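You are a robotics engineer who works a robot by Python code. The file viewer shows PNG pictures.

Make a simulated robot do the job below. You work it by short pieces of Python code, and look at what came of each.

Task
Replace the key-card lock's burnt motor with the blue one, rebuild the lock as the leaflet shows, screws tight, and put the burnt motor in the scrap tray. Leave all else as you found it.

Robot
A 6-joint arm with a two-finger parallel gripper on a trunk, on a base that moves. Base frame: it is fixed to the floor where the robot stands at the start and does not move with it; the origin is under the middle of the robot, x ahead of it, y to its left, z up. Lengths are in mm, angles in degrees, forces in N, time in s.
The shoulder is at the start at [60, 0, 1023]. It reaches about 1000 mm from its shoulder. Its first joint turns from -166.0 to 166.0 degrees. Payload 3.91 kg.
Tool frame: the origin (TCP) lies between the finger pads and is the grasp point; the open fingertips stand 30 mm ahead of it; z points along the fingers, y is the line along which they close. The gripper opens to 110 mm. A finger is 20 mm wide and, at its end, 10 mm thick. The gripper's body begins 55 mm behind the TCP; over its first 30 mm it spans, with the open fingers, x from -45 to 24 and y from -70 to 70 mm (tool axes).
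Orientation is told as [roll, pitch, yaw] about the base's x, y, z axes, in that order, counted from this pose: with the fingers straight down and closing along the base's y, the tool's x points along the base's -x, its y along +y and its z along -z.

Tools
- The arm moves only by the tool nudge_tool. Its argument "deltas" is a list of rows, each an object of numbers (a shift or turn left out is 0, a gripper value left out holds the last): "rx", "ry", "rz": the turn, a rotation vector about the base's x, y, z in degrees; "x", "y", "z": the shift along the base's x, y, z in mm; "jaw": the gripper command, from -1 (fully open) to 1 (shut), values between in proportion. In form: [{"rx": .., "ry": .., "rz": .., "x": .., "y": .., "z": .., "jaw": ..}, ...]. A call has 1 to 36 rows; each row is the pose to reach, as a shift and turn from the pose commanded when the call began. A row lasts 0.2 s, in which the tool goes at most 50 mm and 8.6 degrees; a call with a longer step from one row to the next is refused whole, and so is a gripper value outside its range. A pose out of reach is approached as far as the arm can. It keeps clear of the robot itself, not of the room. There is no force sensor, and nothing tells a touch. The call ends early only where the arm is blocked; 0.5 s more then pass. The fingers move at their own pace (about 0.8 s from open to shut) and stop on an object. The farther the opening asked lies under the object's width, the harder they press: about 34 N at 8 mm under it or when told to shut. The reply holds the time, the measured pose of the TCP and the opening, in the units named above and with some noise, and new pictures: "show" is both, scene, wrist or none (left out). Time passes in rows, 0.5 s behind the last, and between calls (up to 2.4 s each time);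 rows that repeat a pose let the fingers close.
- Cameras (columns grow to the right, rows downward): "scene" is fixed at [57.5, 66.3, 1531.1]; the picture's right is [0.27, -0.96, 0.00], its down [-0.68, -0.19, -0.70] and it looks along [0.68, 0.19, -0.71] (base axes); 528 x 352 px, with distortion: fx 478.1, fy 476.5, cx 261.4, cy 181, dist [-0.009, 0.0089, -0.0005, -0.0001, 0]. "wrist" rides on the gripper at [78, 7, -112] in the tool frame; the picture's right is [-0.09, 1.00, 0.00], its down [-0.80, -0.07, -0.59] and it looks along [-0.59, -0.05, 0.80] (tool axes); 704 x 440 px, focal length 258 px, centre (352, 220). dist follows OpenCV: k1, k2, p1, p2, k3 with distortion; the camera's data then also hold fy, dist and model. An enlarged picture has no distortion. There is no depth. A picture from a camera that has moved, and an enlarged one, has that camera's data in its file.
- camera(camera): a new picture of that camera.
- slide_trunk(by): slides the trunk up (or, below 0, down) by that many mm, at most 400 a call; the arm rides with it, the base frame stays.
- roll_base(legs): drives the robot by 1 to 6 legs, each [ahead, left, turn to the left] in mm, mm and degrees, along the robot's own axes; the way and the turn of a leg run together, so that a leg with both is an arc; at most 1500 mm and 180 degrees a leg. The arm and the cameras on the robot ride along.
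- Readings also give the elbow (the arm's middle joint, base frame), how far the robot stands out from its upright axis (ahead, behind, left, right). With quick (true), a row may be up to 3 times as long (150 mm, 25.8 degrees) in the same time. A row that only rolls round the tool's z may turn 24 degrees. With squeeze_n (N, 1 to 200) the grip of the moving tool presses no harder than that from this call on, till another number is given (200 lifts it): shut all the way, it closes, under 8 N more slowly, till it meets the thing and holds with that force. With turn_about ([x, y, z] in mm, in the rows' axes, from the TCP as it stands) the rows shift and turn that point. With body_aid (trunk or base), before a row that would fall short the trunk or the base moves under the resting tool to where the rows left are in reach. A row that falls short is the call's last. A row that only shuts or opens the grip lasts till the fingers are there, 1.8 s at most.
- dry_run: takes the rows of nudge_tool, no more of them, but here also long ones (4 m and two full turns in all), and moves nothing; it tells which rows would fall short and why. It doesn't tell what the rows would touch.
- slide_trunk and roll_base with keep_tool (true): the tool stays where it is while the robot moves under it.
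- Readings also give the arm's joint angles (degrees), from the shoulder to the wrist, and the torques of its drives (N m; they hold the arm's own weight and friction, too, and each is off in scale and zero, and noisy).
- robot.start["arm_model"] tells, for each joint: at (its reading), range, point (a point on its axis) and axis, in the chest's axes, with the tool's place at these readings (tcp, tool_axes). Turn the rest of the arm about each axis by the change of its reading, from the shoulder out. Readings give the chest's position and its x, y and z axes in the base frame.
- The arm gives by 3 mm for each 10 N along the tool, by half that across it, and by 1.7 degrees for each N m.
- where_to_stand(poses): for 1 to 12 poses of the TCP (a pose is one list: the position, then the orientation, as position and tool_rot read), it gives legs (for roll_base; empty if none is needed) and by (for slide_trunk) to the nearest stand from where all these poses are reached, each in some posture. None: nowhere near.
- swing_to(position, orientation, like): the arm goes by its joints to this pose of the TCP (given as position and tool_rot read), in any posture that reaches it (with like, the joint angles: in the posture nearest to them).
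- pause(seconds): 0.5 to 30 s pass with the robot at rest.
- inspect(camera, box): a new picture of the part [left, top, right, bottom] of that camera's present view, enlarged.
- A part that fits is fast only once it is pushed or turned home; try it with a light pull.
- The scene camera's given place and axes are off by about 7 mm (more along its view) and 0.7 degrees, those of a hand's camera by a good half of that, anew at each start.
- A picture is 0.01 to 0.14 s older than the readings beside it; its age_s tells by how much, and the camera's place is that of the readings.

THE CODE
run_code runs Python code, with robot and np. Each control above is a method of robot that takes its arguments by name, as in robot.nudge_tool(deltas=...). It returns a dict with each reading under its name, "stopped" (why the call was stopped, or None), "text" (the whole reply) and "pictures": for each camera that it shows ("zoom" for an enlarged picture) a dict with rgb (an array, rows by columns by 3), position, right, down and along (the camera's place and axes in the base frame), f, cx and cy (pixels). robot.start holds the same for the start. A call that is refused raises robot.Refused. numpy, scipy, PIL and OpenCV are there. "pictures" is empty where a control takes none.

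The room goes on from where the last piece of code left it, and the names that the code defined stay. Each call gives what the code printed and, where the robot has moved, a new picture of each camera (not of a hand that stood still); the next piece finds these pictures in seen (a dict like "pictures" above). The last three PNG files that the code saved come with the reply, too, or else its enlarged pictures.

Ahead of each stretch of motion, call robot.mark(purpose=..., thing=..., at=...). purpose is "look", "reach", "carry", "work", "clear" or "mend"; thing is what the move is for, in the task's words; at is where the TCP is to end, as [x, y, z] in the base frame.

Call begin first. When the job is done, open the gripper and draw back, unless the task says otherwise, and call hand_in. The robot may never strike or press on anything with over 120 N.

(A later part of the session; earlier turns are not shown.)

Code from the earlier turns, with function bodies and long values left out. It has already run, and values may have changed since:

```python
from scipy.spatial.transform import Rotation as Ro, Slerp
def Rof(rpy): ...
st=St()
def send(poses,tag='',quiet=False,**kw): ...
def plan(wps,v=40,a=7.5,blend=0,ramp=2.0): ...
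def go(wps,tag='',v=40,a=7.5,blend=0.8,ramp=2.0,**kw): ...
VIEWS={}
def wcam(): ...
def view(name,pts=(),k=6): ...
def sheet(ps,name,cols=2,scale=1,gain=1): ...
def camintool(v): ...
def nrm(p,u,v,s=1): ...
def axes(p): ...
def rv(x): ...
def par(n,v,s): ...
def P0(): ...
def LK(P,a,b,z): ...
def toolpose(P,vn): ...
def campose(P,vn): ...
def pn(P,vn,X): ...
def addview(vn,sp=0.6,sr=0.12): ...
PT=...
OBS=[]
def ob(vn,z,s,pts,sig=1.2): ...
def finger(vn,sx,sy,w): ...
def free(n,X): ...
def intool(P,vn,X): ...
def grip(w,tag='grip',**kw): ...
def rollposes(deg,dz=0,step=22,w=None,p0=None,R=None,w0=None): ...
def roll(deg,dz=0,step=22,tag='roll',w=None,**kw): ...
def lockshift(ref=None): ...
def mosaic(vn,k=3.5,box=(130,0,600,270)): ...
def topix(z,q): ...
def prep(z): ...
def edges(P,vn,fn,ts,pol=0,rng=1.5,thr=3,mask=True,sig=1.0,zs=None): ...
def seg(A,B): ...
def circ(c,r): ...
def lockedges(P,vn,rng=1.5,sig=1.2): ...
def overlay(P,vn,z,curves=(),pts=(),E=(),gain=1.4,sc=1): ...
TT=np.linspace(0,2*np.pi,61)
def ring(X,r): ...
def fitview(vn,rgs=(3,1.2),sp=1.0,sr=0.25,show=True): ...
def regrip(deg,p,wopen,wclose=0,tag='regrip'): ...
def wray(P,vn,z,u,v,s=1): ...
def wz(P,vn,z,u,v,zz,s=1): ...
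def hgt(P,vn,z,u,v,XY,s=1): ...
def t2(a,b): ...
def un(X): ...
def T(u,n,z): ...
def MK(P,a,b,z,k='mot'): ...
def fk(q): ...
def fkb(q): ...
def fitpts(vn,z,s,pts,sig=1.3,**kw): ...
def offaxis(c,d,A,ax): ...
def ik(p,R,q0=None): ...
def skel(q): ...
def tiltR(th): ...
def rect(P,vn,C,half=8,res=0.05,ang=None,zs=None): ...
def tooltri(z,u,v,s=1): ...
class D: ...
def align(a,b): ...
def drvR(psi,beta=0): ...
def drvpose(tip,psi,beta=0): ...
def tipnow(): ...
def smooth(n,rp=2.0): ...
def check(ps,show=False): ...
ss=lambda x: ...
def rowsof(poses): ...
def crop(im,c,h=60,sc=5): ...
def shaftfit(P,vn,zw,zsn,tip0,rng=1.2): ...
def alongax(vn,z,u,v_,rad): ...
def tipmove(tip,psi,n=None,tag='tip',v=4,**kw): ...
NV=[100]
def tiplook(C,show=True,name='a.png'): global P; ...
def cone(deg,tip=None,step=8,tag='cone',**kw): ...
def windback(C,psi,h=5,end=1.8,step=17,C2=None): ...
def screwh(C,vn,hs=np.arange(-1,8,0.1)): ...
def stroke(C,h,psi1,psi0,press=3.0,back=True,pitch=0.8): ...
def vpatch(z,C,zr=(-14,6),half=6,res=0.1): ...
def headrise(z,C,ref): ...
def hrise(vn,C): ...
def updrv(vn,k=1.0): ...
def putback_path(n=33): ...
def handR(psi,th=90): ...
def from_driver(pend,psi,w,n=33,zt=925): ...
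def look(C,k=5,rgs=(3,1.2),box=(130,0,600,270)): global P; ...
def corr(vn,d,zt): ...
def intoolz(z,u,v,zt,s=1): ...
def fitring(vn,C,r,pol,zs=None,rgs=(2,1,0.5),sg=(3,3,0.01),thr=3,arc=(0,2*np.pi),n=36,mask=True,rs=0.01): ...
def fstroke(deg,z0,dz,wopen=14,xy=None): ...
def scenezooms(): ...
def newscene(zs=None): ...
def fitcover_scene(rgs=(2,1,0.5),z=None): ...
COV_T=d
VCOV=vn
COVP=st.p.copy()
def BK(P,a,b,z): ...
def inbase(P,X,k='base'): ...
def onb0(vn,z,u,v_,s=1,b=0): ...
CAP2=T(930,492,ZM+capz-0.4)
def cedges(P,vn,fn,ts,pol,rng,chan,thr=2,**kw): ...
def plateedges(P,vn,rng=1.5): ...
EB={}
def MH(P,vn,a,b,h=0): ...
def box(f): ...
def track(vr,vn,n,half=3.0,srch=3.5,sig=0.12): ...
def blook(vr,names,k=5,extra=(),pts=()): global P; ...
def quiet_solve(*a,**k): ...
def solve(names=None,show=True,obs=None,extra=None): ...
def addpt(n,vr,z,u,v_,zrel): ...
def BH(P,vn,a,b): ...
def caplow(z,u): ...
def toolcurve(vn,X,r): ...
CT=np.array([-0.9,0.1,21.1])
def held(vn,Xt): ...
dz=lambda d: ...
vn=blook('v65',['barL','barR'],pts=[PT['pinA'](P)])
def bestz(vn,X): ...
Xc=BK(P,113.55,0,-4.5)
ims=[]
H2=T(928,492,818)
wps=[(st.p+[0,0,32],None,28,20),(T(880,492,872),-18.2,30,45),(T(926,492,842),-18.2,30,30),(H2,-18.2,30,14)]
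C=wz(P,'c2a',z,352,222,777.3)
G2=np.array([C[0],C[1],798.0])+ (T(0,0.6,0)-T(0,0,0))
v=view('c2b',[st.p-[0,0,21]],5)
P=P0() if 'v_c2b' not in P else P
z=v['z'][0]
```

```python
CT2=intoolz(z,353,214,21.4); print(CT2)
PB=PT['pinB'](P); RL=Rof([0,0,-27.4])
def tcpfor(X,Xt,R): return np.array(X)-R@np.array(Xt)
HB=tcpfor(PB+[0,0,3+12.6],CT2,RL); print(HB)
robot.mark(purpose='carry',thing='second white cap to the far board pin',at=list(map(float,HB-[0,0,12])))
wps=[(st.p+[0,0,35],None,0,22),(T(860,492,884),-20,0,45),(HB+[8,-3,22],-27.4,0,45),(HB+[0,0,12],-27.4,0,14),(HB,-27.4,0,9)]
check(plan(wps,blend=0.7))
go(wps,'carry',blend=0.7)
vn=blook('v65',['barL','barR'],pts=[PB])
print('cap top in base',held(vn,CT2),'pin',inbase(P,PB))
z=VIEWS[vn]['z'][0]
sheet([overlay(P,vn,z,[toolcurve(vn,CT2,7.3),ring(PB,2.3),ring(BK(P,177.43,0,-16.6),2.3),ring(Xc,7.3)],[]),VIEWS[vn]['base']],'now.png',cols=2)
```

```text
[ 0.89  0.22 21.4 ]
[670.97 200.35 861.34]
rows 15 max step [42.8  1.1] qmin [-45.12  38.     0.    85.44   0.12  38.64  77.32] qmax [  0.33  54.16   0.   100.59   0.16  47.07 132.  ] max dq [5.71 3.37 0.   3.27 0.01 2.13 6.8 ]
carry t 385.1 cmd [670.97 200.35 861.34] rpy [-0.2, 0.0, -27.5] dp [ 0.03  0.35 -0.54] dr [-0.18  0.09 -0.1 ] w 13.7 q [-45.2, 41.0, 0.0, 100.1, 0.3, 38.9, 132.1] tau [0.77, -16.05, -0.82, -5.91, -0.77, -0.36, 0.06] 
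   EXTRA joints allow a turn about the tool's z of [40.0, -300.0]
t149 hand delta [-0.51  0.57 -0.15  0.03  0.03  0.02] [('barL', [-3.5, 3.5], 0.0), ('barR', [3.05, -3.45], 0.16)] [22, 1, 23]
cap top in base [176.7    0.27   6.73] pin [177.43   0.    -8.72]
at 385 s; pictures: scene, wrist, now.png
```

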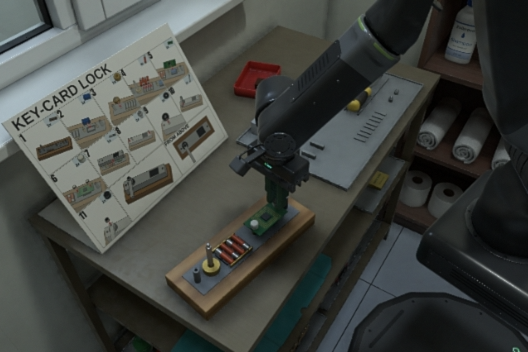

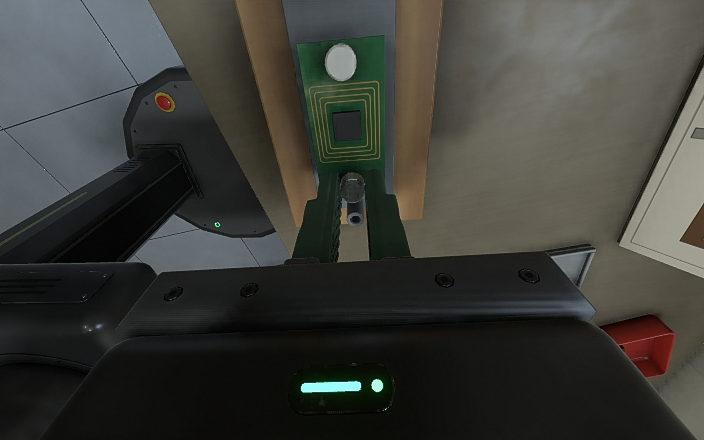

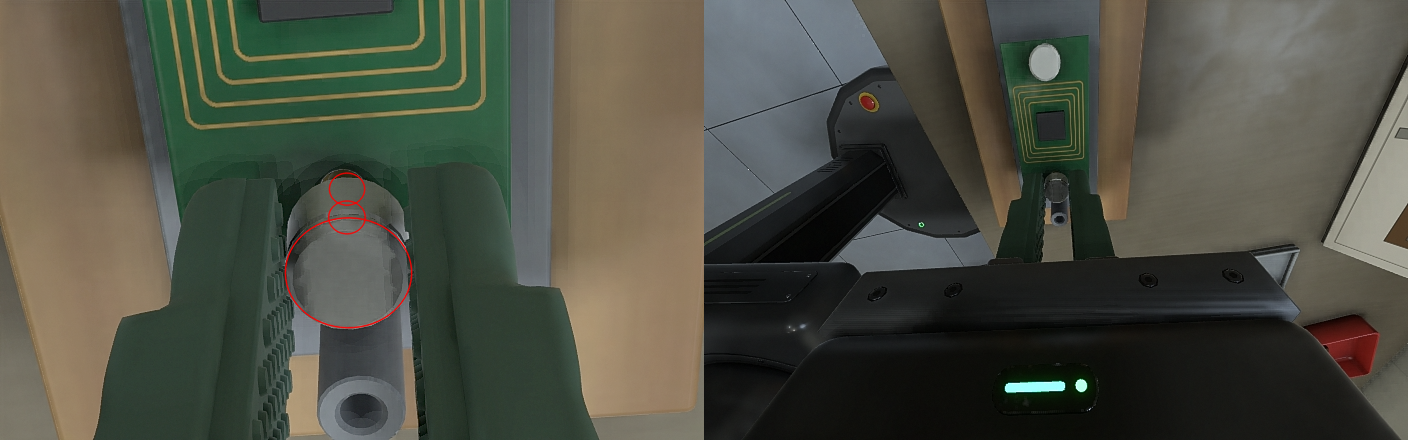

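```python
print({k:np.round(inbase(P,f(P)),2) for k,f in PT.items() if k in('pinA','pinB','barL','barR') or 'post' in k.lower()}); print(list(PT))
print(sorted(set((o[0],o[1]) for o in OBS if isinstance(o[1],str)))[-40:]); print(OBS[-1])
```

```text
{'post0': array([-33.05,   0.  ,  -2.11]), 'post1': array([202.92,  -0.  ,  -2.11]), 'pinA': array([113.55,  -0.  ,  -8.72]), 'pinB': array([177.43,   0.  ,  -8.72]), 'barL': array([ 82.25,  24.43, -26.  ]), 'barR': array([ 82.65, -22.8 , -26.  ])}
['covFL', 'covFR', 'covNL', 'covNR', 'lab1', 'lab2', 'lab3', 'lab4', 's0', 's1', 'nut', 'hNL', 'hNR', 'hFR', 'hFL', 'hNRb', 'hNLb', 'wFR', 'wFRb', 'wNR', 'wNL', 'f_v1_1_-1', 'f_v1_1_1', 'f_v1_-1_-1', 'f_v2_1_-1', 'f_v2_-1_-1', 'f_v2_1_1', 'f_v2_-1_1', 'f_v0_1_-1', 'f_v0_-1_-1', 'cup1', 'cup2', 'sdtip', 'sdhole', 'mA', 'mB', 'mC', 'mD', 'mAb', 'mDb', 'f_v3_1_-1', 'f_v3_1_1', 'mBb', 'mCb', 'blkA_top_nn', 'blkA_top_nf', 'blkB_top_nn', 'blkB_top_nf', 'f_v13_1_-1', 'f_v13_1_1', 'stud', 'sdj', 'sdn', 'bstud', 'post0', 'post1', 'pNL', 'pNR', 'pFL', 'pFR', 'bNL', 'bNR', 'bFL', 'bFR', 'capA', 'capB', 'pinA', 'pinB', 'kNL', 'kNR', 'kFL', 'kFR', 'mhNL', 'mhNR', 'mhFL', 'mhFR', 'mhNLb', 'mhNRb', 'barL', 'barR', 'bhNL', 'bhNR', 'bhFL', 'bhFR', 'bhhA', 'bhhB']
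[('t142', 'barL'), ('t142', 'barR'), ('t143', 'barL'), ('t143', 'barR'), ('t144', 'barL'), ('t144', 'barR'), ('t145', 'barL'), ('t145', 'barR'), ('t146', 'barL'), ('t146', 'barR'), ('t147', 'barL'), ('t147', 'barR'), ('t148', 'barL'), ('t148', 'barR'), ('v44', 'bFR'), ('v44', 'bNL'), ('v44', 'bNR'), ('v44', 'capA'), ('v44', 'capB'), ('v44', 'pFR'), ('v50', 'bNL'), ('v50', 'bNR'), ('v50', 'capB'), ('v50', 'pinA'), ('v50', 'post1'), ('v53', 'bFL'), ('v53', 'bFR'), ('v53', 'bNL'), ('v53', 'bNR'), ('v53', 'pFL'), ('v53', 'pFR'), ('v53', 'pinA'), ('v53', 'pinB'), ('v59', 'kFL'), ('v59', 'kFR'), ('v59', 'kNL'), ('v59', 'kNR'), ('v59', 'pinA'), ('v65', 'pinA'), ('v65', 'pinB')]
('t148', 'barR', array([-0.16, -0.34]), np.float64(0.0007558259515906132))
at 385 s; pictures: none, as the robot has not moved
```

```python
print([(k,np.round(v['p'],1),v['r']['time_s'],v['r']['width'],len(v['z'])) for k,v in VIEWS.items() if 'r' in v and 340<v['r']['time_s']<390])
# post top centre as seen now
OBS.append((vn,'post1',pn(P,vn,wz(P,vn,z,362,411,PT['post1'](P)[2])),0.15/170))
print('post seen at',inbase(P,wz(P,vn,z,362,411,PT['post1'](P)[2])))
o=[o for o in OBS if o[0]==vn]
for rg in (1.5,0.8): EB[vn]=plateedges(P,vn,rg); P=solve(['v_'+vn],False,o,EB[vn])
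print(P['v_'+vn]); print('cap top in base',held(vn,CT2))
zz_,u=bestz(vn,Xc); print('capA seen')
sheet([overlay(P,vn,z,[toolcurve(vn,CT2,7.3),ring(PB,2.3),ring(BK(P,177.43,0,-16.6),2.3),ring(PT['post1'](P),5),ring(PT['post1'](P),2)],[]),overlay(P,vn,zz_,[ring(Xc,7.3)],[])],'now.png',cols=2)
```

```text
[('v66', array([910.2, 171.8, 800.3]), 341.6, 56.0, 7), ('t138', array([641. , 216.2, 852.6]), 347.1, 43.0, 10), ('t139', array([642. , 215.3, 845.2]), 348.6, 43.0, 10), ('t140', array([642.1, 215.5, 837.2]), 350.0, 43.0, 10), ('t141', array([642.1, 215.5, 837.2]), 350.8, 55.3, 10), ('v67', array([994.4, 191. , 798.1]), 355.9, 27.0, 2), ('v68', array([947.4, 131.5, 814.4]), 358.0, 30.8, 1), ('v69', array([947.2, 131.1, 798. ]), 360.1, 13.9, 1), ('t142', array([613.6, 230.4, 861.3]), 365.4, 13.9, 10), ('t143', array([613.3, 230.9, 851.8]), 367.1, 13.9, 9), ('t144', array([613.2, 230.8, 843.5]), 368.1, 13.9, 9), ('t145', array([613.2, 230.8, 851.2]), 369.3, 13.9, 9), ('t146', array([613.2, 230.8, 853.2]), 372.5, 14.6, 9), ('t147', array([613.2, 230.8, 837.2]), 373.8, 14.0, 9), ('t148', array([613.2, 230.8, 848.2]), 374.9, 26.0, 9), ('c2a', array([1035.2,  177.5,  818. ]), 379.2, 29.6, 1), ('c2b', array([1036.4,  175.6,  798. ]), 381.2, 13.7, 1), ('t149', array([671. , 200.4, 861.3]), 385.1, 13.7, 7)]
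post seen at [202.88   0.03  -2.11]
[-0.5   0.53 -0.15  0.04  0.02  0.02]
cap top in base [176.72   0.25   6.74]
capA seen
at 385 s; pictures: now.png
```

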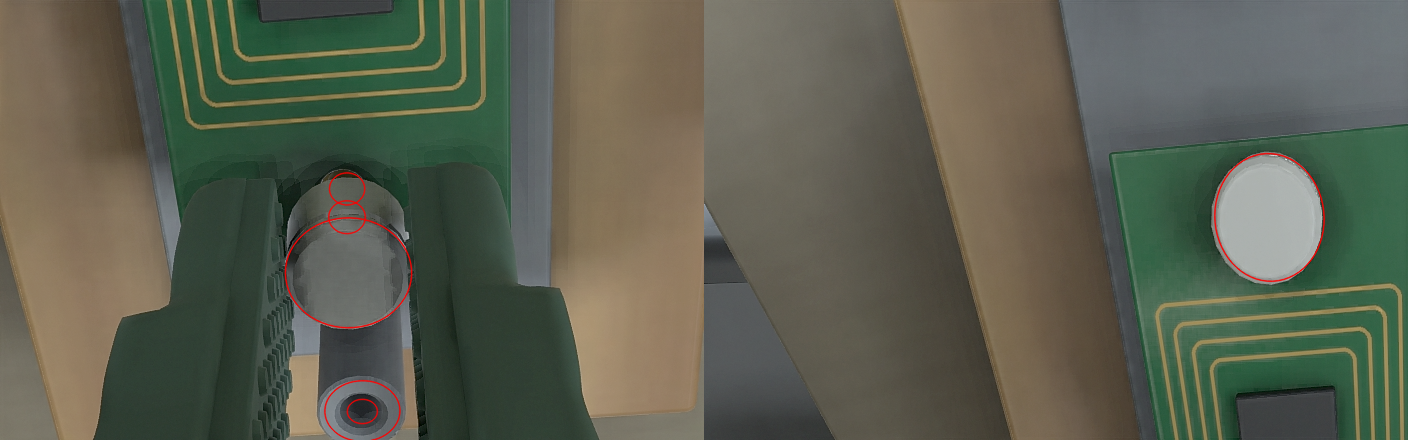

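```python
d=BK(P,177.43,0,0)-BK(P,176.72,0.25,0)
pn1=st.p+d; pn1[2]=849.4
send([(pn1+[0,0,h],st.R,0) for h in (10.5,8,5,2.5)],'insert')
def flook():
    global P
    NV[0]+=1; vn='t%d'%NV[0]; view(vn,[PT['pinB'](P),PT['post1'](P)],5); mosaic(vn,box=(180,0,540,270)); addview(vn,1.2,.2)
    tr=[track('t149',vn,n,half=5) for n in ('post1','trA','trB')]; o=[o for o in OBS if o[0]==vn]; P=solve(['v_'+vn],False,o,[])
    for rg in (1.5,0.8): EB[vn]=plateedges(P,vn,rg); P=solve(['v_'+vn],False,o,EB[vn])
    print(vn,'hand delta',P['v_'+vn],tr,[e.n for e in EB[vn]]); return vn
addpt('trA','t149',z,195,120,-16.6); addpt('trB','t149',z,478,100,-16.6)
vn=flook(); print('cap top in base',held(vn,CT2))
z=VIEWS[vn]['z'][0]
sheet([overlay(P,vn,z,[toolcurve(vn,CT2,7.3)],[]),VIEWS[vn]['base']],'now.png',cols=2)
```

```text
insert t 386.2 cmd [671.49 199.8  851.9 ] rpy [-0.1, 0.2, -27.6] dp [-0.89 -0.4   1.2 ] dr [ 0.    0.22 -0.2 ] w 13.7 q [-45.2, 42.0, 0.0, 100.5, 0.4, 37.3, 132.0] tau [1.47, -15.85, -0.7, -4.2, -0.75, 0.36, 0.03] 
   EXTRA joints allow a turn about the tool's z of [40.0, -300.0]
trA [166.4  -18.31 -16.6 ]
trB [166.62  17.35 -16.6 ]
t150 hand delta [-0.85  0.55 -0.08  0.13  0.08  0.04] [('post1', [0.95, -0.65], 0.97), ('trA', [0.9, -0.65], 0.94), ('trB', [0.95, -0.6], 0.95)] [21, 1, 22]
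cap top in base [177.08  -0.12  -2.64]
at 386 s; pictures: scene, wrist, now.png
```

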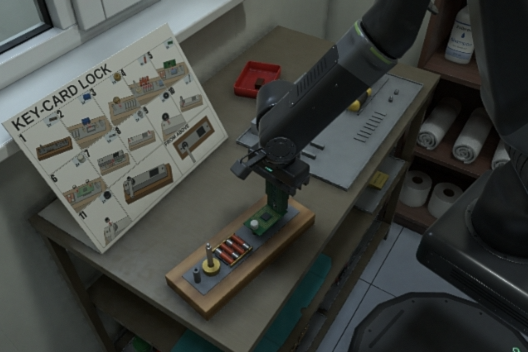

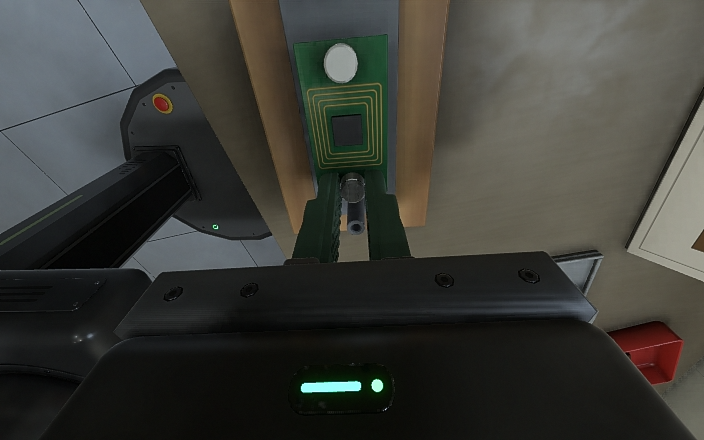

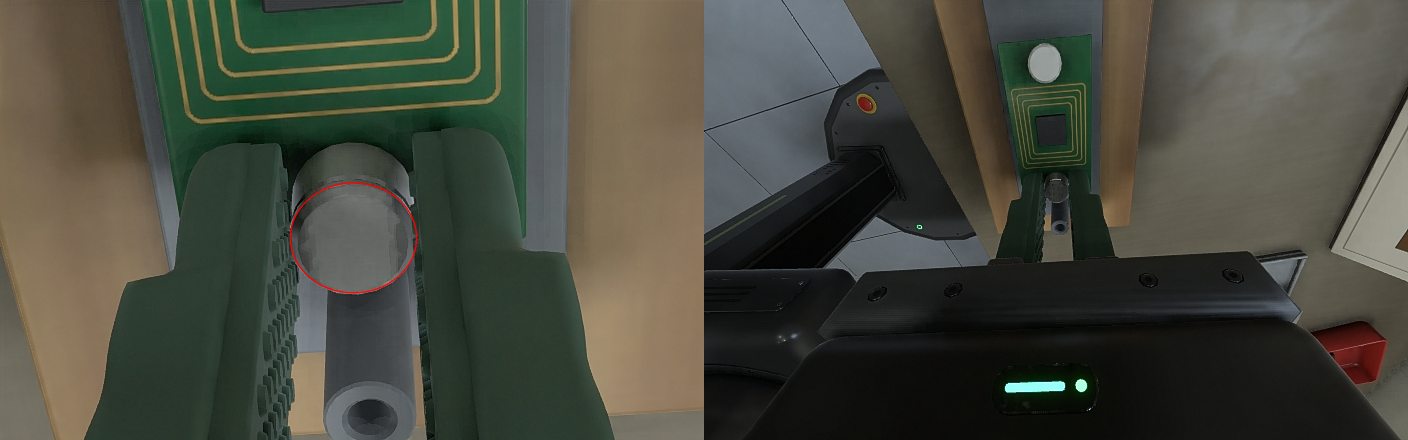

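```python
robot.mark(purpose='work',thing='second white cap on the far board pin',at=list(map(float,pn1)))
dz=lambda d:pn1+np.array([0,0,d])
send([(dz(d),st.R,0) for d in (-1,-5,-9,-11.5)],'press')
vn=flook(); print('cap top in base',held(vn,CT2))
robot.mark(purpose='clear',thing='second white cap on the far board pin',at=list(map(float,dz(-1))))
send([(dz(-6),st.R,0),(dz(-1.3),st.R,0),(dz(-1.0),st.R,26)],'release')
vn=flook()
XcB=BK(P,177.43,0,-4.5); ims=[]
for k in ['v50',vn]:
    z,u=bestz(k,XcB); s=1290/z['f']*2.2
    ims.append(crop(overlay(P,k,z,[ring(XcB,7.3),ring(BK(P,177.43,0,-16.6),7.3)],[]),u+[0,-10*z['f']/1290],int(155*z['f']/1290),s))
sheet(ims,'now.png',cols=2)
```

```text
press t 387.3 cmd [671.49 199.8  837.9 ] rpy [0.1, 0.1, -27.4] dp [-1.49  1.1  12.2 ] dr [ 0.13  0.04 -0.  ] w 14.3 q [-45.3, 42.6, 0.0, 100.5, 0.1, 36.5, 132.2] tau [0.53, -5.17, -1.02, 0.98, 0.5, -0.06, 0.05] 
   EXTRA joints allow a turn about the tool's z of [40.0, -300.0]
t151 hand delta [ 1.77 -2.32  2.46 -0.15  0.1   0.16] [('post1', [-3.5, 2.6], 0.26), ('trA', [-2.65, 3.25], 0.76), ('trB', [-3.5, 0.7], 0.44)] [21]
cap top in base [180.77  -1.56 -14.1 ]
release t 388.6 cmd [671.49 199.8  848.4 ] rpy [0.0, 0.0, -27.5] dp [-1.29 -0.5   0.9 ] dr [ 0.   0.  -0.1] w 25.8 q [-45.4, 42.6, 0.0, 100.5, 0.1, 36.9, 132.3] tau [0.38, -15.92, -0.91, -5.61, -0.76, -0.39, 0.06] 
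   EXTRA joints allow a turn about the tool's z of [40.0, -300.0]
t152 hand delta [-1.49  0.53 -0.62  0.11  0.03  0.08] [('post1', [1.85, -0.8], 0.96), ('trA', [1.75, -0.8], 0.87), ('trB', [1.8, -0.65], 0.82)] [18, 5, 19]
at 389 s; pictures: scene, wrist, now.png
```

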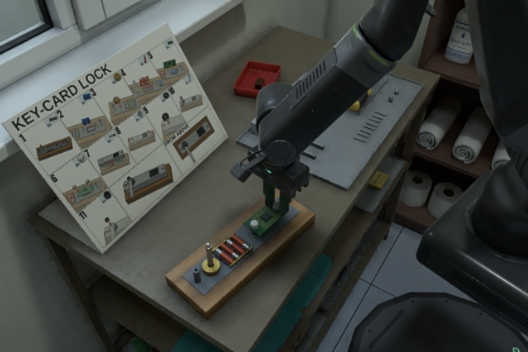

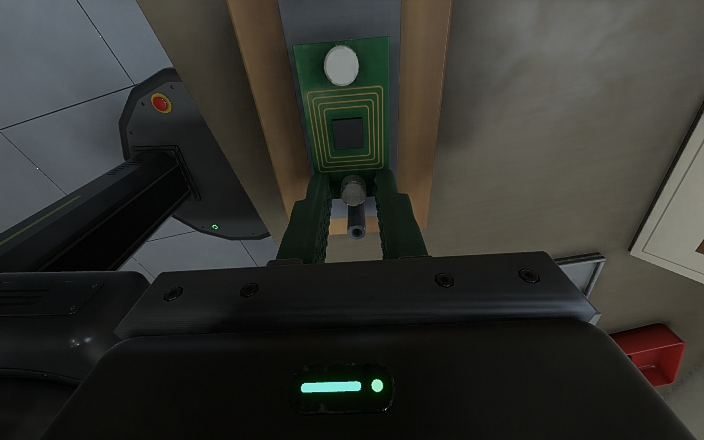

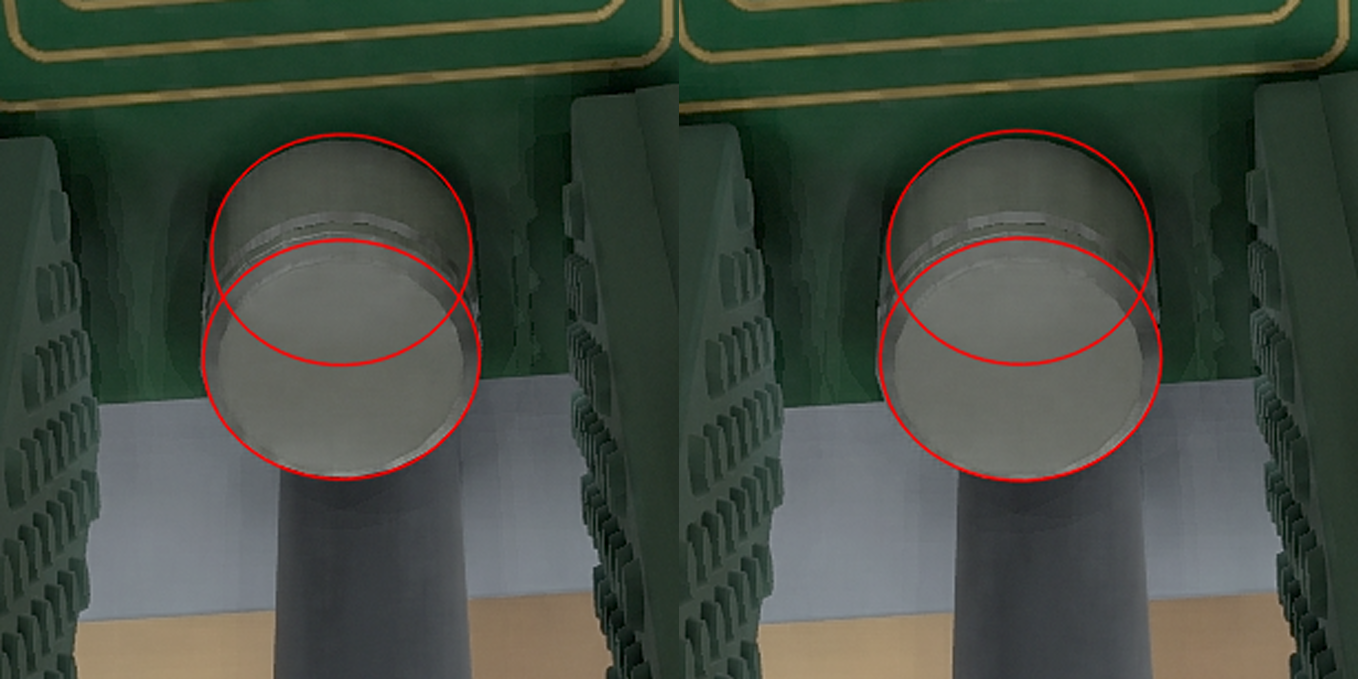

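```python
robot.mark(purpose='reach',thing='cover',at=list(map(float,COVP)))
G=COVP+[0,0,-0.3]
wps=[(st.p+[0,0,32],None,30,20),(T(820,555,880),-19,72,45),(G+[0,0,50],-18.2,78,35),(G+[0,0,22],-18.2,78,18),(G,-18.2,76,12)]
check(plan(wps,blend=0.7))
go(wps,'cover',blend=0.7)
v=view('cv0',[st.p+st.R@COV_T],5); addview('cv0',1.2,.2); P=P0()
sheet([v['z'][0],v['base']],'now.png',cols=2)
```

```text
rows 16 max step [43.4  1.3] qmin [-45.07  39.11   0.    70.87   0.12  37.39  83.85] qmax [ -6.16  59.49   0.   100.43   0.14  54.1  131.95] max dq [5.46 2.58 0.   4.83 0.01 2.5  6.72]
cover t 392.7 cmd [1017.77  274.87  806.93] rpy [-0.3, -0.1, -18.5] dp [-0.67 -1.27  1.77] dr [-0.32 -0.   -0.3 ] w 77.1 q [-6.3, 59.1, 0.0, 71.4, 0.0, 49.6, 84.3] tau [0.36, -21.8, -0.93, -8.12, -0.96, -0.29, 0.11] 
   EXTRA joints allow a turn about the tool's z of [80.0, -250.0]
at 393 s; pictures: scene, wrist, now.png
```

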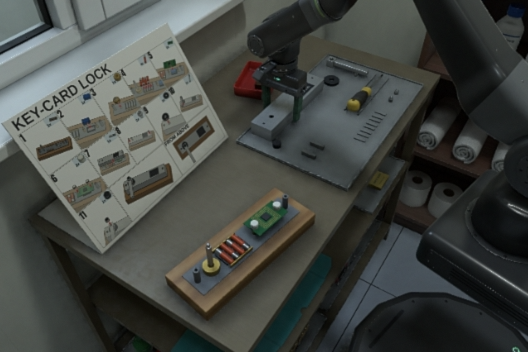

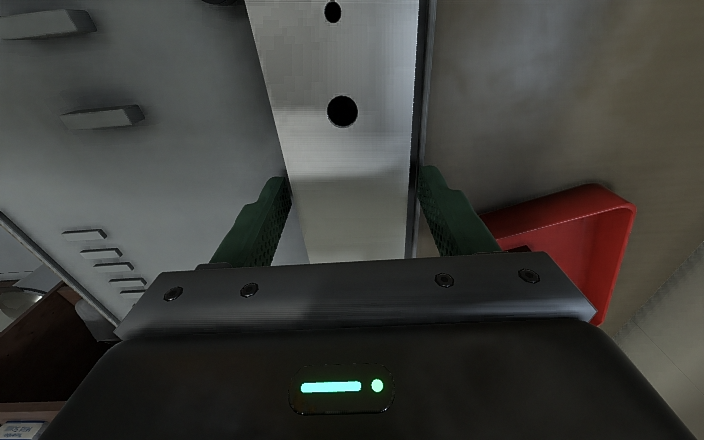

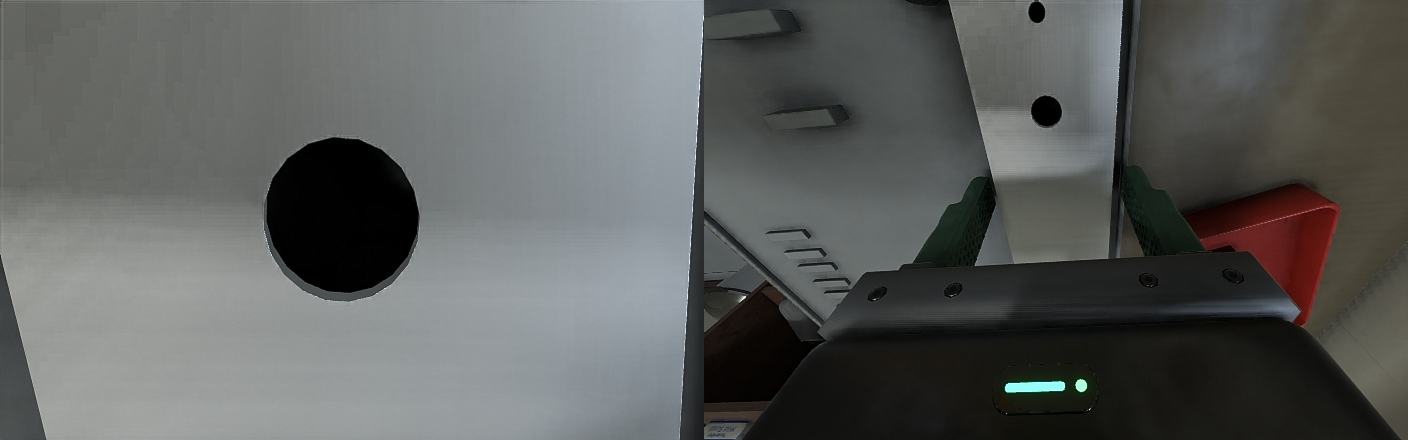

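```python
grip(0)
def coverinhand(vn,init=None):
    """cover pose in the tool frame from its long edges and both holes"""
    global P
    par('ch',[50,0.2,7.6,0,0,0] if init is None else init,[5,5,3,2,0.3,0.3]); par('chr',[6.5,3.0],[.3,.3]); P=P0()
    def CV(P,a,b,z=0):
        p,R=toolpose(P,vn); x=P['ch']; Rc=Ro.from_euler('zyx',x[3:],degrees=True).as_matrix(); a,b,z=np.broadcast_arrays(a,b,z)
        return p+(x[:3]+np.stack([-a,b,-z],-1)@Rc.T)@R.T
    cb=float(P['cb'][0])
    for rg in (4,1.5,0.7):
        E=[edges(P,vn,lambda P,t:CV(P,-40+t*130,-cb),np.linspace(0,1,40),1,rg,sig=1.2),edges(P,vn,lambda P,t:CV(P,90-t*130,cb),np.linspace(0,1,40),1,rg,sig=1.2),
           edges(P,vn,lambda P,t:CV(P,P['chr'][0]*np.cos(t),P['chr'][0]*np.sin(t)),np.r_[np.linspace(1.4,4.9,18)],-1,rg,sig=1.2),
           edges(P,vn,lambda P,t:CV(P,-33.05+P['chr'][1]*np.cos(t),P['chr'][1]*np.sin(t)),np.linspace(0,6.2,16),-1,rg,sig=1.2)]
        E=[e for e in E if e]; P=solve(['ch','chr'],False,[],E)
    print(vn,'cover in hand',P['ch'],P['chr'],[e.n for e in E],[round(float(np.median(np.abs(e(P)))),2) for e in E]); return P['ch'].copy(),CV,E
v=view('cv1',[st.p+st.R@COV_T,st.p+st.R@(COV_T+[33,0,0])],5); mosaic('cv1',box=(180,0,540,270)); addview('cv1',1.2,.2); P=P0()
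CH0,_,_=coverinhand(VCOV)
CH1,CV,E=coverinhand('cv1')
sheet([overlay(P,'cv1',z,[CV(P,6.5*np.cos(TT),6.5*np.sin(TT)),CV(P,-33.05+3*np.cos(TT),3*np.sin(TT))],[],E) for z in v['z'][:4]],'now.png',cols=2)
```

```text
grip t 393.9 cmd [1017.77  274.87  806.93] rpy [-0.2, 0.0, -18.1] dp [-0.17 -1.77  1.07] dr [-0.19  0.06  0.1 ] w 58.7 q [-6.4, 59.0, 0.0, 71.6, 0.0, 49.5, 84.0] tau [0.31, -22.63, -1.1, -8.27, -1.13, -0.35, 0.08] 
   EXTRA joints allow a turn about the tool's z of [80.0, -250.0]
t130 cover in hand [49.92  0.2   7.67  0.2  -0.13  0.07] [6.47 3.03] [27, 28, 18, 10] [0.09, 0.09, 0.28, 0.38]
cv1 cover in hand [47.98  0.27  6.77  0.25 -0.07  0.24] [6.51 2.86] [26, 27, 18, 13] [0.18, 0.19, 0.58, 0.56]
at 394 s; pictures: scene, wrist, now.png
```

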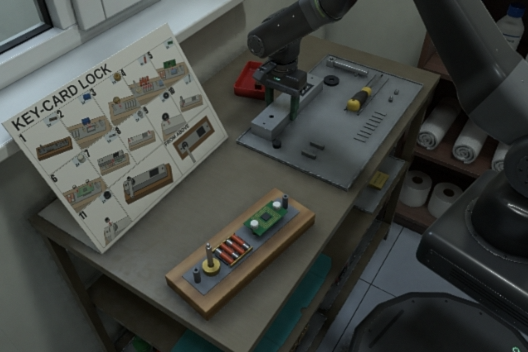

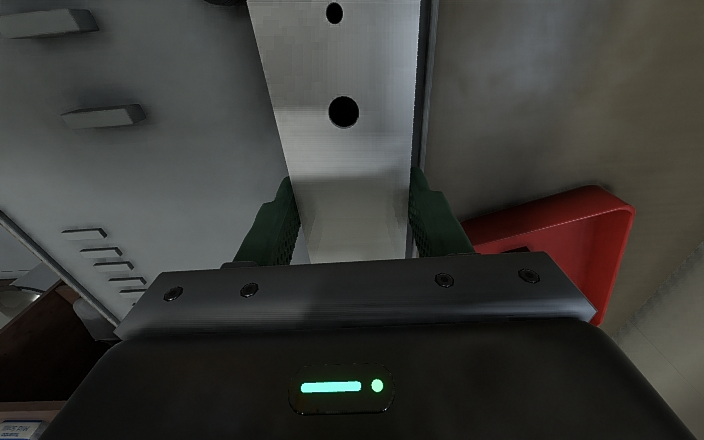

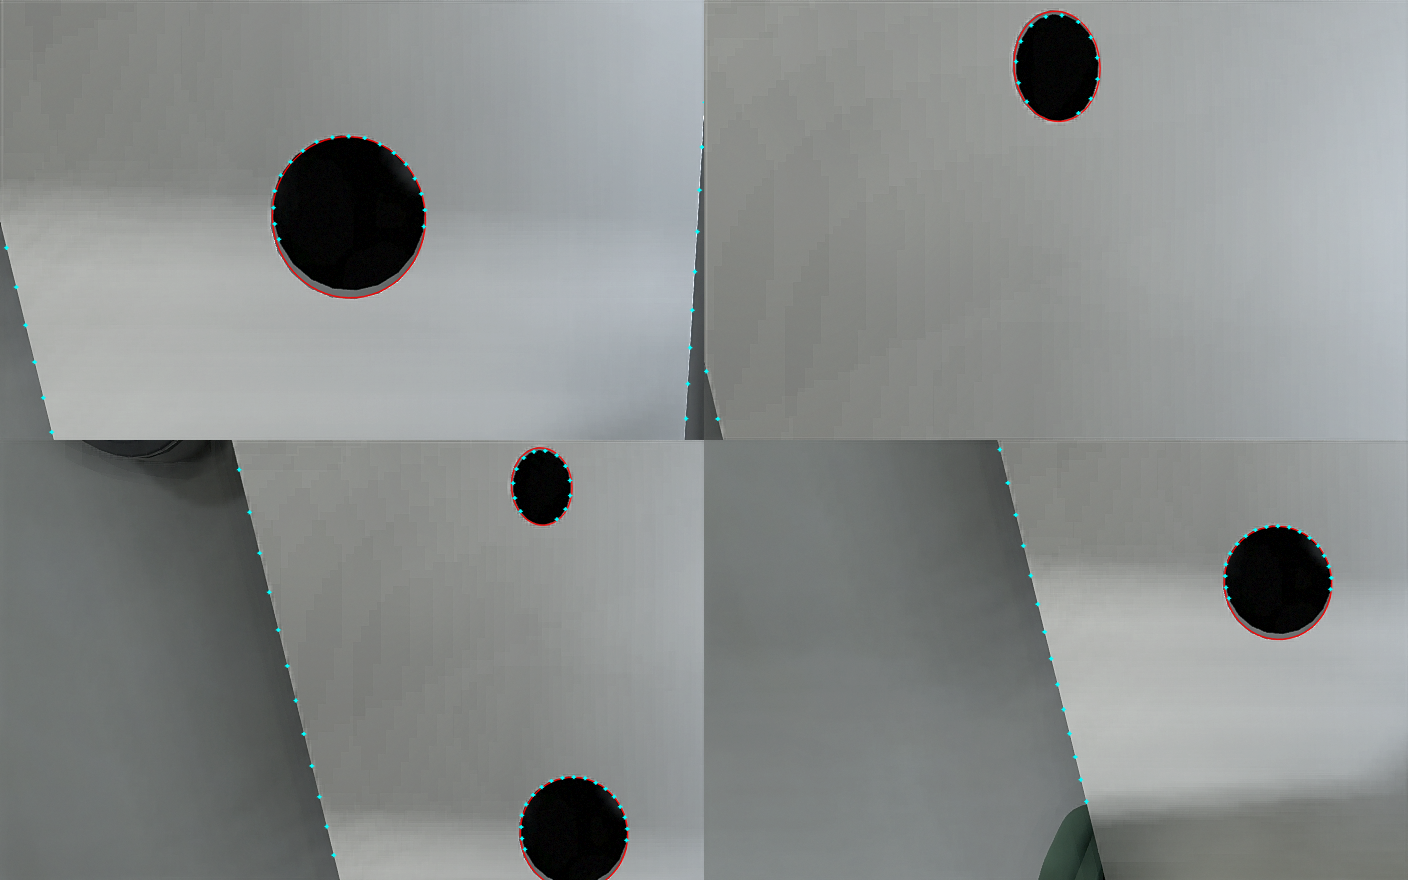

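```python
CY=P['base'][3]+CH1[3]; RCV=Rof([0,0,CY])
PSEAT=tcpfor(BK(P,0,0,0),CH1[:3],RCV); print(PSEAT,CY)
robot.mark(purpose='carry',thing='cover onto the lock',at=list(map(float,PSEAT)))
wps=[(st.p+[0,0,45],None,0,20),(st.p+[-70,-3,112],None,0,42),(PSEAT+[40,0,96],CY,0,42),(PSEAT+[0,0,88],CY,0,20),(PSEAT+[0,0,60],CY,0,16),(PSEAT+[0,0,38],CY,0,11)]
ps=plan(wps,blend=0.7); check(ps)
print(np.round([p[0]-PSEAT for p in ps],1).tolist())
```

```text
[555.35 260.54 839.83] -27.178625003053675
rows 21 max step [41.5  1.1] qmin [-55.79  38.83   0.    70.94   0.07  49.19  83.85] qmax [ -6.16  59.01   0.    87.03   0.14  57.05 142.49] max dq [4.79 4.02 0.   3.   0.01 1.92 5.85]
[[462.4, 14.3, -28.0], [462.4, 14.3, -13.4], [460.0, 14.2, 7.1], [441.1, 13.4, 32.5], [411.0, 12.1, 60.9], [376.2, 10.8, 78.4], [335.4, 9.5, 81.8], [294.0, 8.2, 83.8], [252.5, 6.8, 85.8], [211.1, 5.5, 87.8], [169.7, 4.2, 89.8], [128.2, 2.8, 91.8], [86.8, 1.5, 93.8], [48.4, 0.4, 94.9], [23.1, 0.0, 92.6], [5.9, 0.0, 87.4], [0.0, 0.0, 75.2], [0.0, 0.0, 60.5], [0.0, 0.0, 48.7], [0.0, 0.0, 40.7], [0.0, 0.0, 38.0]]
at 394 s; pictures: none, as the robot has not moved
```

```python
send(ps,'carry')
v=view('cv2',[st.p+st.R@CH1[:3],st.p+st.R@(CH1[:3]+[33,0,0])],5); mosaic('cv2',box=(130,0,600,270)); addview('cv2',1.2,.2); P=P0()
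CH2,CV,E=coverinhand('cv2',CH1)
wa0,wa1,wb,wzz=[float(P[k][0]) for k in ('wa0','wa1','wb','wz')]
wood=lambda:[np.array([BK(P,a_,b_,wzz) for a_ in np.linspace(wa0,wa1,50)]) for b_ in (-wb,wb)]
sheet([overlay(P,'cv2',v['z'][0],[CV(P,6.5*np.cos(TT),6.5*np.sin(TT)),ring(BK(P,0,0,39.58),3)],[]),overlay(P,'cv2',v['base'],wood())],'now.png',cols=2)
```

```text
carry t 399.0 cmd [555.35 260.54 877.83] rpy [0.0, 0.0, -27.3] dp [ 0.25 -1.74  1.27] dr [ 0.    0.   -0.12] w 58.7 q [-55.9, 45.9, 0.0, 84.9, 0.0, 49.1, 142.8] tau [0.61, -20.14, -0.94, -8.33, -1.07, -0.25, 0.03] 
   EXTRA joints allow a turn about the tool's z of [30.0, -310.0]
cv2 cover in hand [48.03  0.22  6.7   0.24 -0.02 -0.03] [6.57 2.97] [25, 26, 18, 16] [0.09, 0.17, 0.21, 0.37]
at 399 s; pictures: scene, wrist, now.png
```

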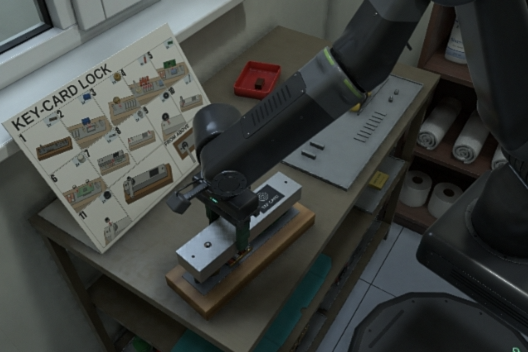

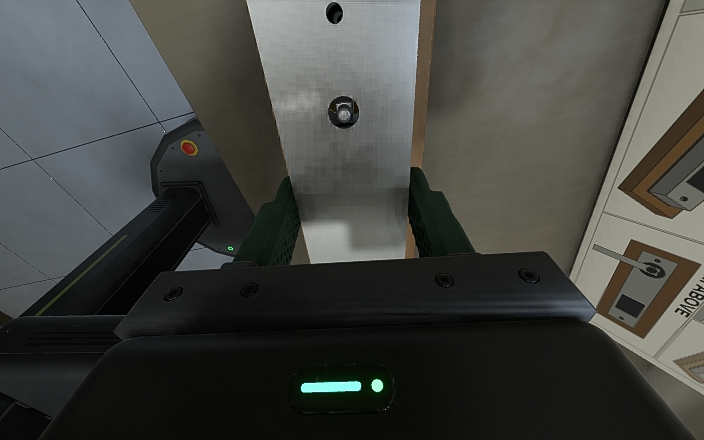

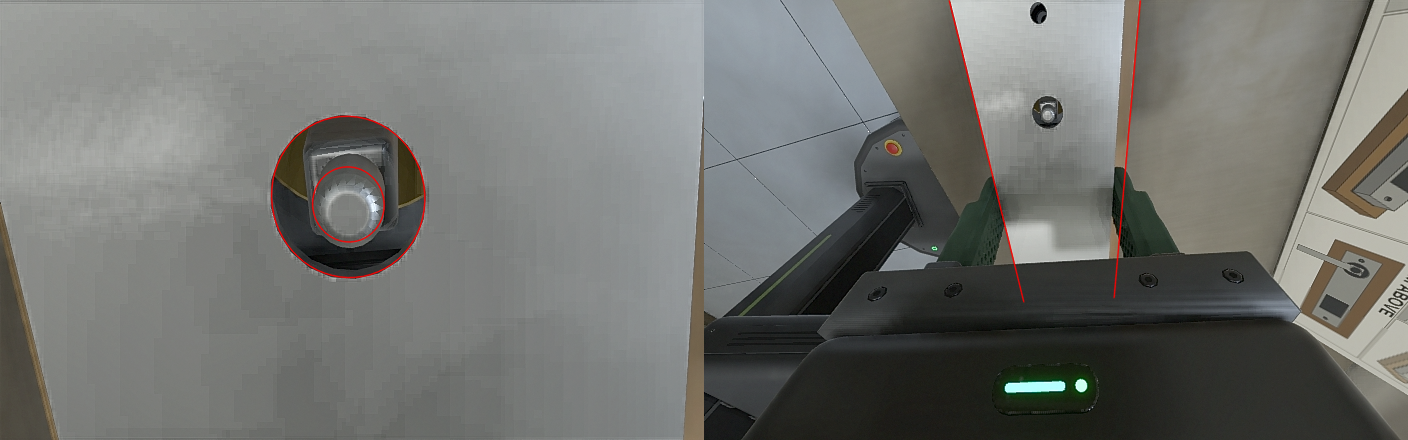

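```python
par('wd',[54.4,-54.4,0,-39.97],[1.5,1.5,0.3,1.5]); P=P0()
def WE(P,t,s):
    a_=wa0+(wa1-wa0)*np.asarray(t if s<0 else 1-np.asarray(t)); return BK(P,a_,P['wd'][0 if s>0 else 1]+np.radians(P['wd'][2])*(a_-85),P['wd'][3])
def woodedges(vn,rg,sig=1.5):
    return [e for e in (edges(P,vn,lambda P,t,s=s:WE(P,t,s),np.linspace(.02,.98,70),1,rg,thr=1.5,sig=sig) for s in (-1,1)) if e]
ims=[]
for k in ['t148','v65',VCOV,'cv2']:
    if 'v_'+k not in P: continue
    E=woodedges(k,1.5); print(k,[e.n for e in E],[np.round(np.percentile(e(P),[10,50,90]),1) for e in E])
    for s in (-1,1):
        try:
            z,u=bestz(k,WE(P,0.3 if s<0 else 0.7,s) if k in (VCOV,'cv2') else WE(P,0.5,s))
            ims.append(crop(overlay(P,k,z,[],[WE(P,t,s) for t in np.linspace(0,1,60)],E),u,55,3))
        except Exception as ex: print(k,s,ex)
sheet(ims,'now.png',cols=4)
```

```text
t148 [32, 34] [array([0.3, 0.8, 1.2]), array([-3.8,  0.6,  1. ])]
v65 [34, 32] [array([0.3, 0.7, 0.8]), array([-3.2, -1.5,  0.8])]
t130 [24, 13] [array([-2.9, -2.2, -1.8]), array([-0.5, -0.2,  2.8])]
cv2 [37, 30] [array([-2.8, -2. , -0.5]), array([-2.4,  0.8,  1.3])]
at 399 s; pictures: now.png
```

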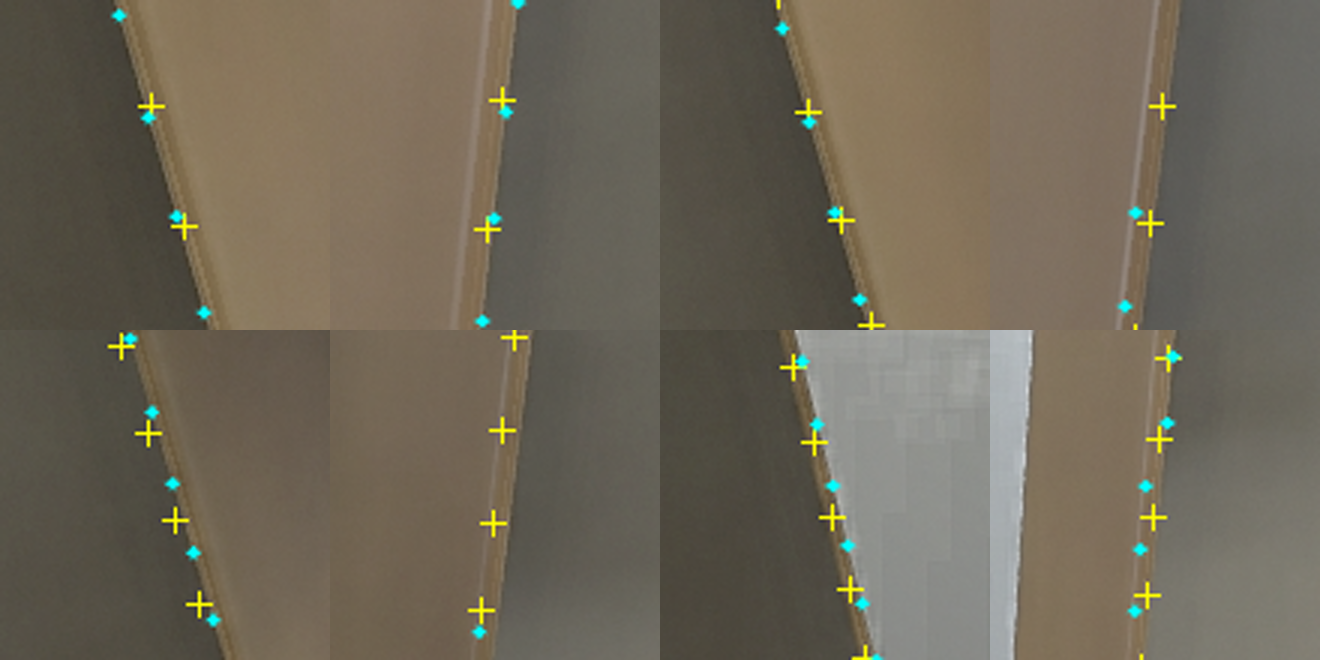

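```python
def woodedges(vn,rg,sig=1.5):
    return [e for e in (cedges(P,vn,lambda P,t,s=s:WE(P,t,s),np.linspace(.02,.98,70),-1,rg,'br',thr=1.5,sig=sig) for s in (-1,1)) if e]
EE=[]
for k in ['t148','v65','t142','t152','t149','t139','t141']:
    E=woodedges(k,1.2); EE+=E; print(k,[e.n for e in E],[np.round(np.percentile(e(P),[10,50,90]),1) for e in E])
P=solve(['wd'],False,[],EE); print(P['wd'])
print([round(float(np.median(e(P))),2) for e in EE])
def coverfit(vn,stud=None):
    global P
    if stud is not None:
        z=VIEWS[vn]['z'][0]; OBS.append((vn,'bstud',pn(P,vn,wz(P,vn,z,*stud,PT['bstud'](P)[2])),0.12/115))
    o=[o for o in OBS if o[0]==vn]
    for rg in (1.8,0.9): E=woodedges(vn,rg); P=solve(['v_'+vn],False,o,E)
    print(vn,'hand delta',P['v_'+vn],[e.n for e in E],[np.round(np.percentile(e(P),[10,50,90]),1) for e in E]); return E
print(inbase(P,PT['bstud'](P)))
E=coverfit('cv2',(349,212))
_,CV,_=coverinhand('cv2',CH1)
for a_ in (-33.05,0,202.92): print(a_,inbase(P,CV(P,a_,0)))
# the original seating, for comparison
E0=coverfit(VCOV)
_,CV0,_=coverinhand(VCOV)
for a_ in (-33.05,0,202.92): print(a_,inbase(P,CV0(P,a_,0)))
sheet([overlay(P,'cv2',z,[],[],E) for z in VIEWS['cv2']['z'][2:]],'now.png',cols=3,scale=0.6)
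```

```text
t148 [32, 37] [array([0.6, 0.7, 1. ]), array([0.3, 0.5, 0.6])]
v65 [34, 39] [array([0.3, 0.5, 0.8]), array([0.5, 0.5, 0.8])]
t142 [38, 44] [array([0.3, 0.5, 0.6]), array([0.3, 0.5, 1. ])]
t152 [33, 33] [array([0.1, 0.3, 0.6]), array([0.3, 0.5, 0.9])]
t149 [35, 33] [array([0.1, 0.3, 0.5]), array([0.5, 0.6, 1. ])]
t139 [26, 27] [array([0.3, 0.5, 0.6]), array([0.3, 0.5, 1. ])]
t141 [26, 23] [array([0.3, 0.5, 0.7]), array([0.5, 0.6, 1.2])]
[ 54.58 -54.55   0.   -40.06]
[0.27, -0.16, 0.1, -0.01, 0.06, 0.02, -0.12, -0.01, -0.04, 0.15, -0.09, -0.07, -0.08, 0.04]
[ 0.    0.   39.58]
cv2 hand delta [-0.37  0.14 -0.81  0.07 -0.03  0.03] [37, 30] [array([-0.1,  0.1,  0.1]), array([-0.1,  0. ,  0.1])]
cv2 cover in hand [48.03  0.22  6.7   0.24 -0.02 -0.03] [6.57 2.97] [25, 26, 18, 16] [0.09, 0.17, 0.21, 0.37]
-33.05 [-33.5   -0.14  37.25]
0 [-0.45 -0.11 37.26]
202.92 [202.47   0.05  37.31]
t130 hand delta [-0.33 -0.65 -0.56  0.02  0.1   0.2 ] [28, 24] [array([-0.1, -0. ,  0.2]), array([-0.1, -0. ,  0.1])]
t130 cover in hand [49.92  0.2   7.67  0.2  -0.13  0.07] [6.47 3.03] [27, 28, 18, 10] [0.09, 0.09, 0.28, 0.38]
-33.05 [-32.44   0.34  -0.17]
0 [ 0.61  0.27 -0.15]
202.92 [203.53  -0.19  -0.03]
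at 399 s; pictures: now.png
```

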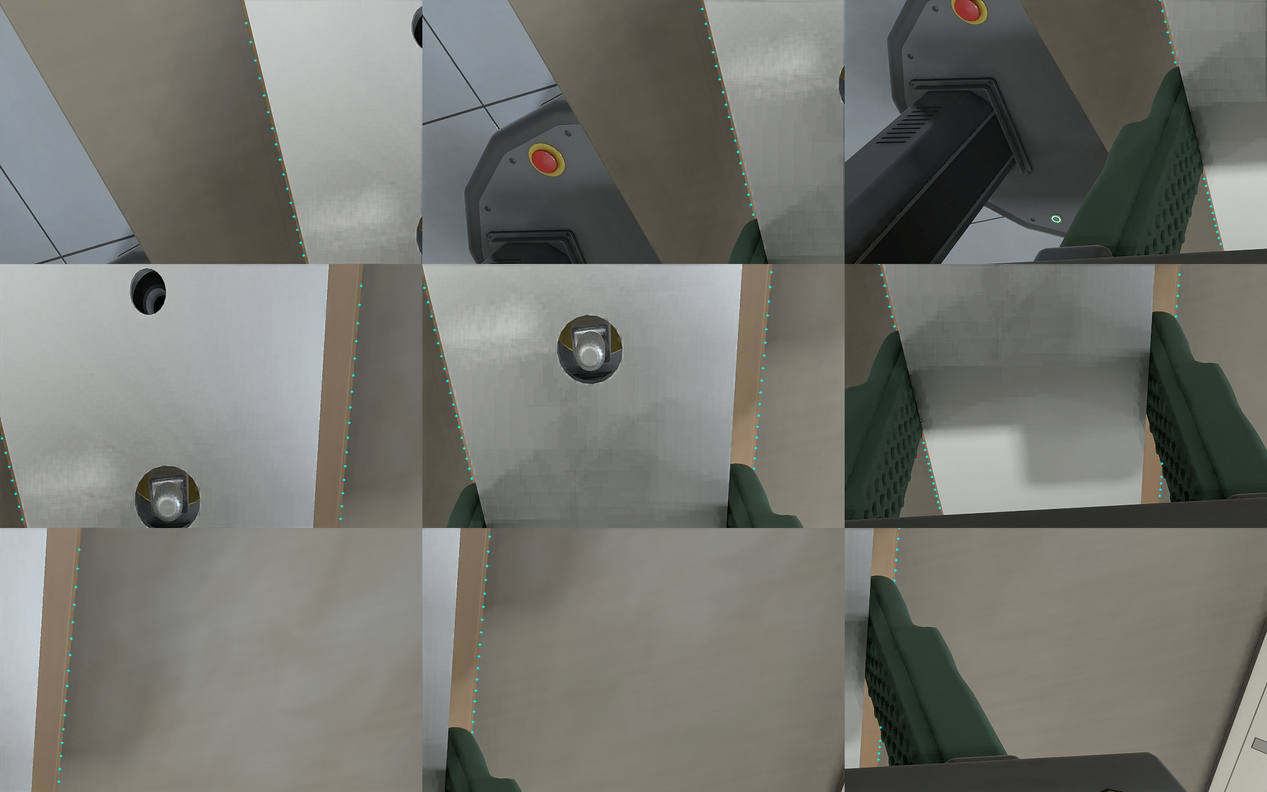

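```python
PS2=st.p+BK(P,0.45,0.1,0)-BK(P,0,0,0); PS2[2]=PSEAT[2]+0.3
go([(PS2+[0,0,30],None,0,8),(PS2+[0,0,3.0],None,0,8)],'lower',blend=0.5)
def cvlook():
    global P
    NV[0]+=1; vn='t%d'%NV[0]
    v=view(vn,[PT['bstud'](P),st.p+st.R@(CH1[:3]+[33,0,0]),st.p+st.R@CH1[:3]],5); mosaic(vn,box=(130,0,600,270)); addview(vn,1.2,.2); P=P0(); return vn
vn=cvlook(); E=coverfit(vn); _,CV,_=coverinhand(vn,CH1)
for a_ in (-33.05,0,202.92): print(a_,inbase(P,CV(P,a_,0)))
sheet([overlay(P,vn,z,[CV(P,6.5*np.cos(TT),6.5*np.sin(TT)),ring(BK(P,0,0,39.58),3),ring(PT['post0'](P),2)],[]) for z in VIEWS[vn]['z'][:3]],'now.png',cols=2)
```

```text
lower t 400.6 cmd [555.8  260.42 843.13] rpy [0.0, 0.0, -27.3] dp [-0.4  -0.72  0.57] dr [ 0.    0.   -0.12] w 58.7 q [-55.9, 49.4, 0.0, 85.4, 0.0, 45.1, 142.8] tau [0.91, -20.75, -0.79, -7.3, -1.11, -0.2, 0.02] 
   EXTRA joints allow a turn about the tool's z of [30.0, -310.0]
t153 hand delta [-0.01 -0.03  0.23 -0.01 -0.02  0.  ] [28, 25] [array([-0.2, -0. ,  0.1]), array([-0.1, -0.1,  0.1])]
t153 cover in hand [48.04  0.22  6.73  0.21 -0.04  0.  ] [6.52 2.99] [28, 26, 17, 15] [0.1, 0.15, 0.23, 0.21]
-33.05 [-32.66  -0.01   3.5 ]
0 [0.39 0.01 3.54]
202.92 [203.31   0.17   3.77]
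at 401 s; pictures: scene, wrist, now.png
```

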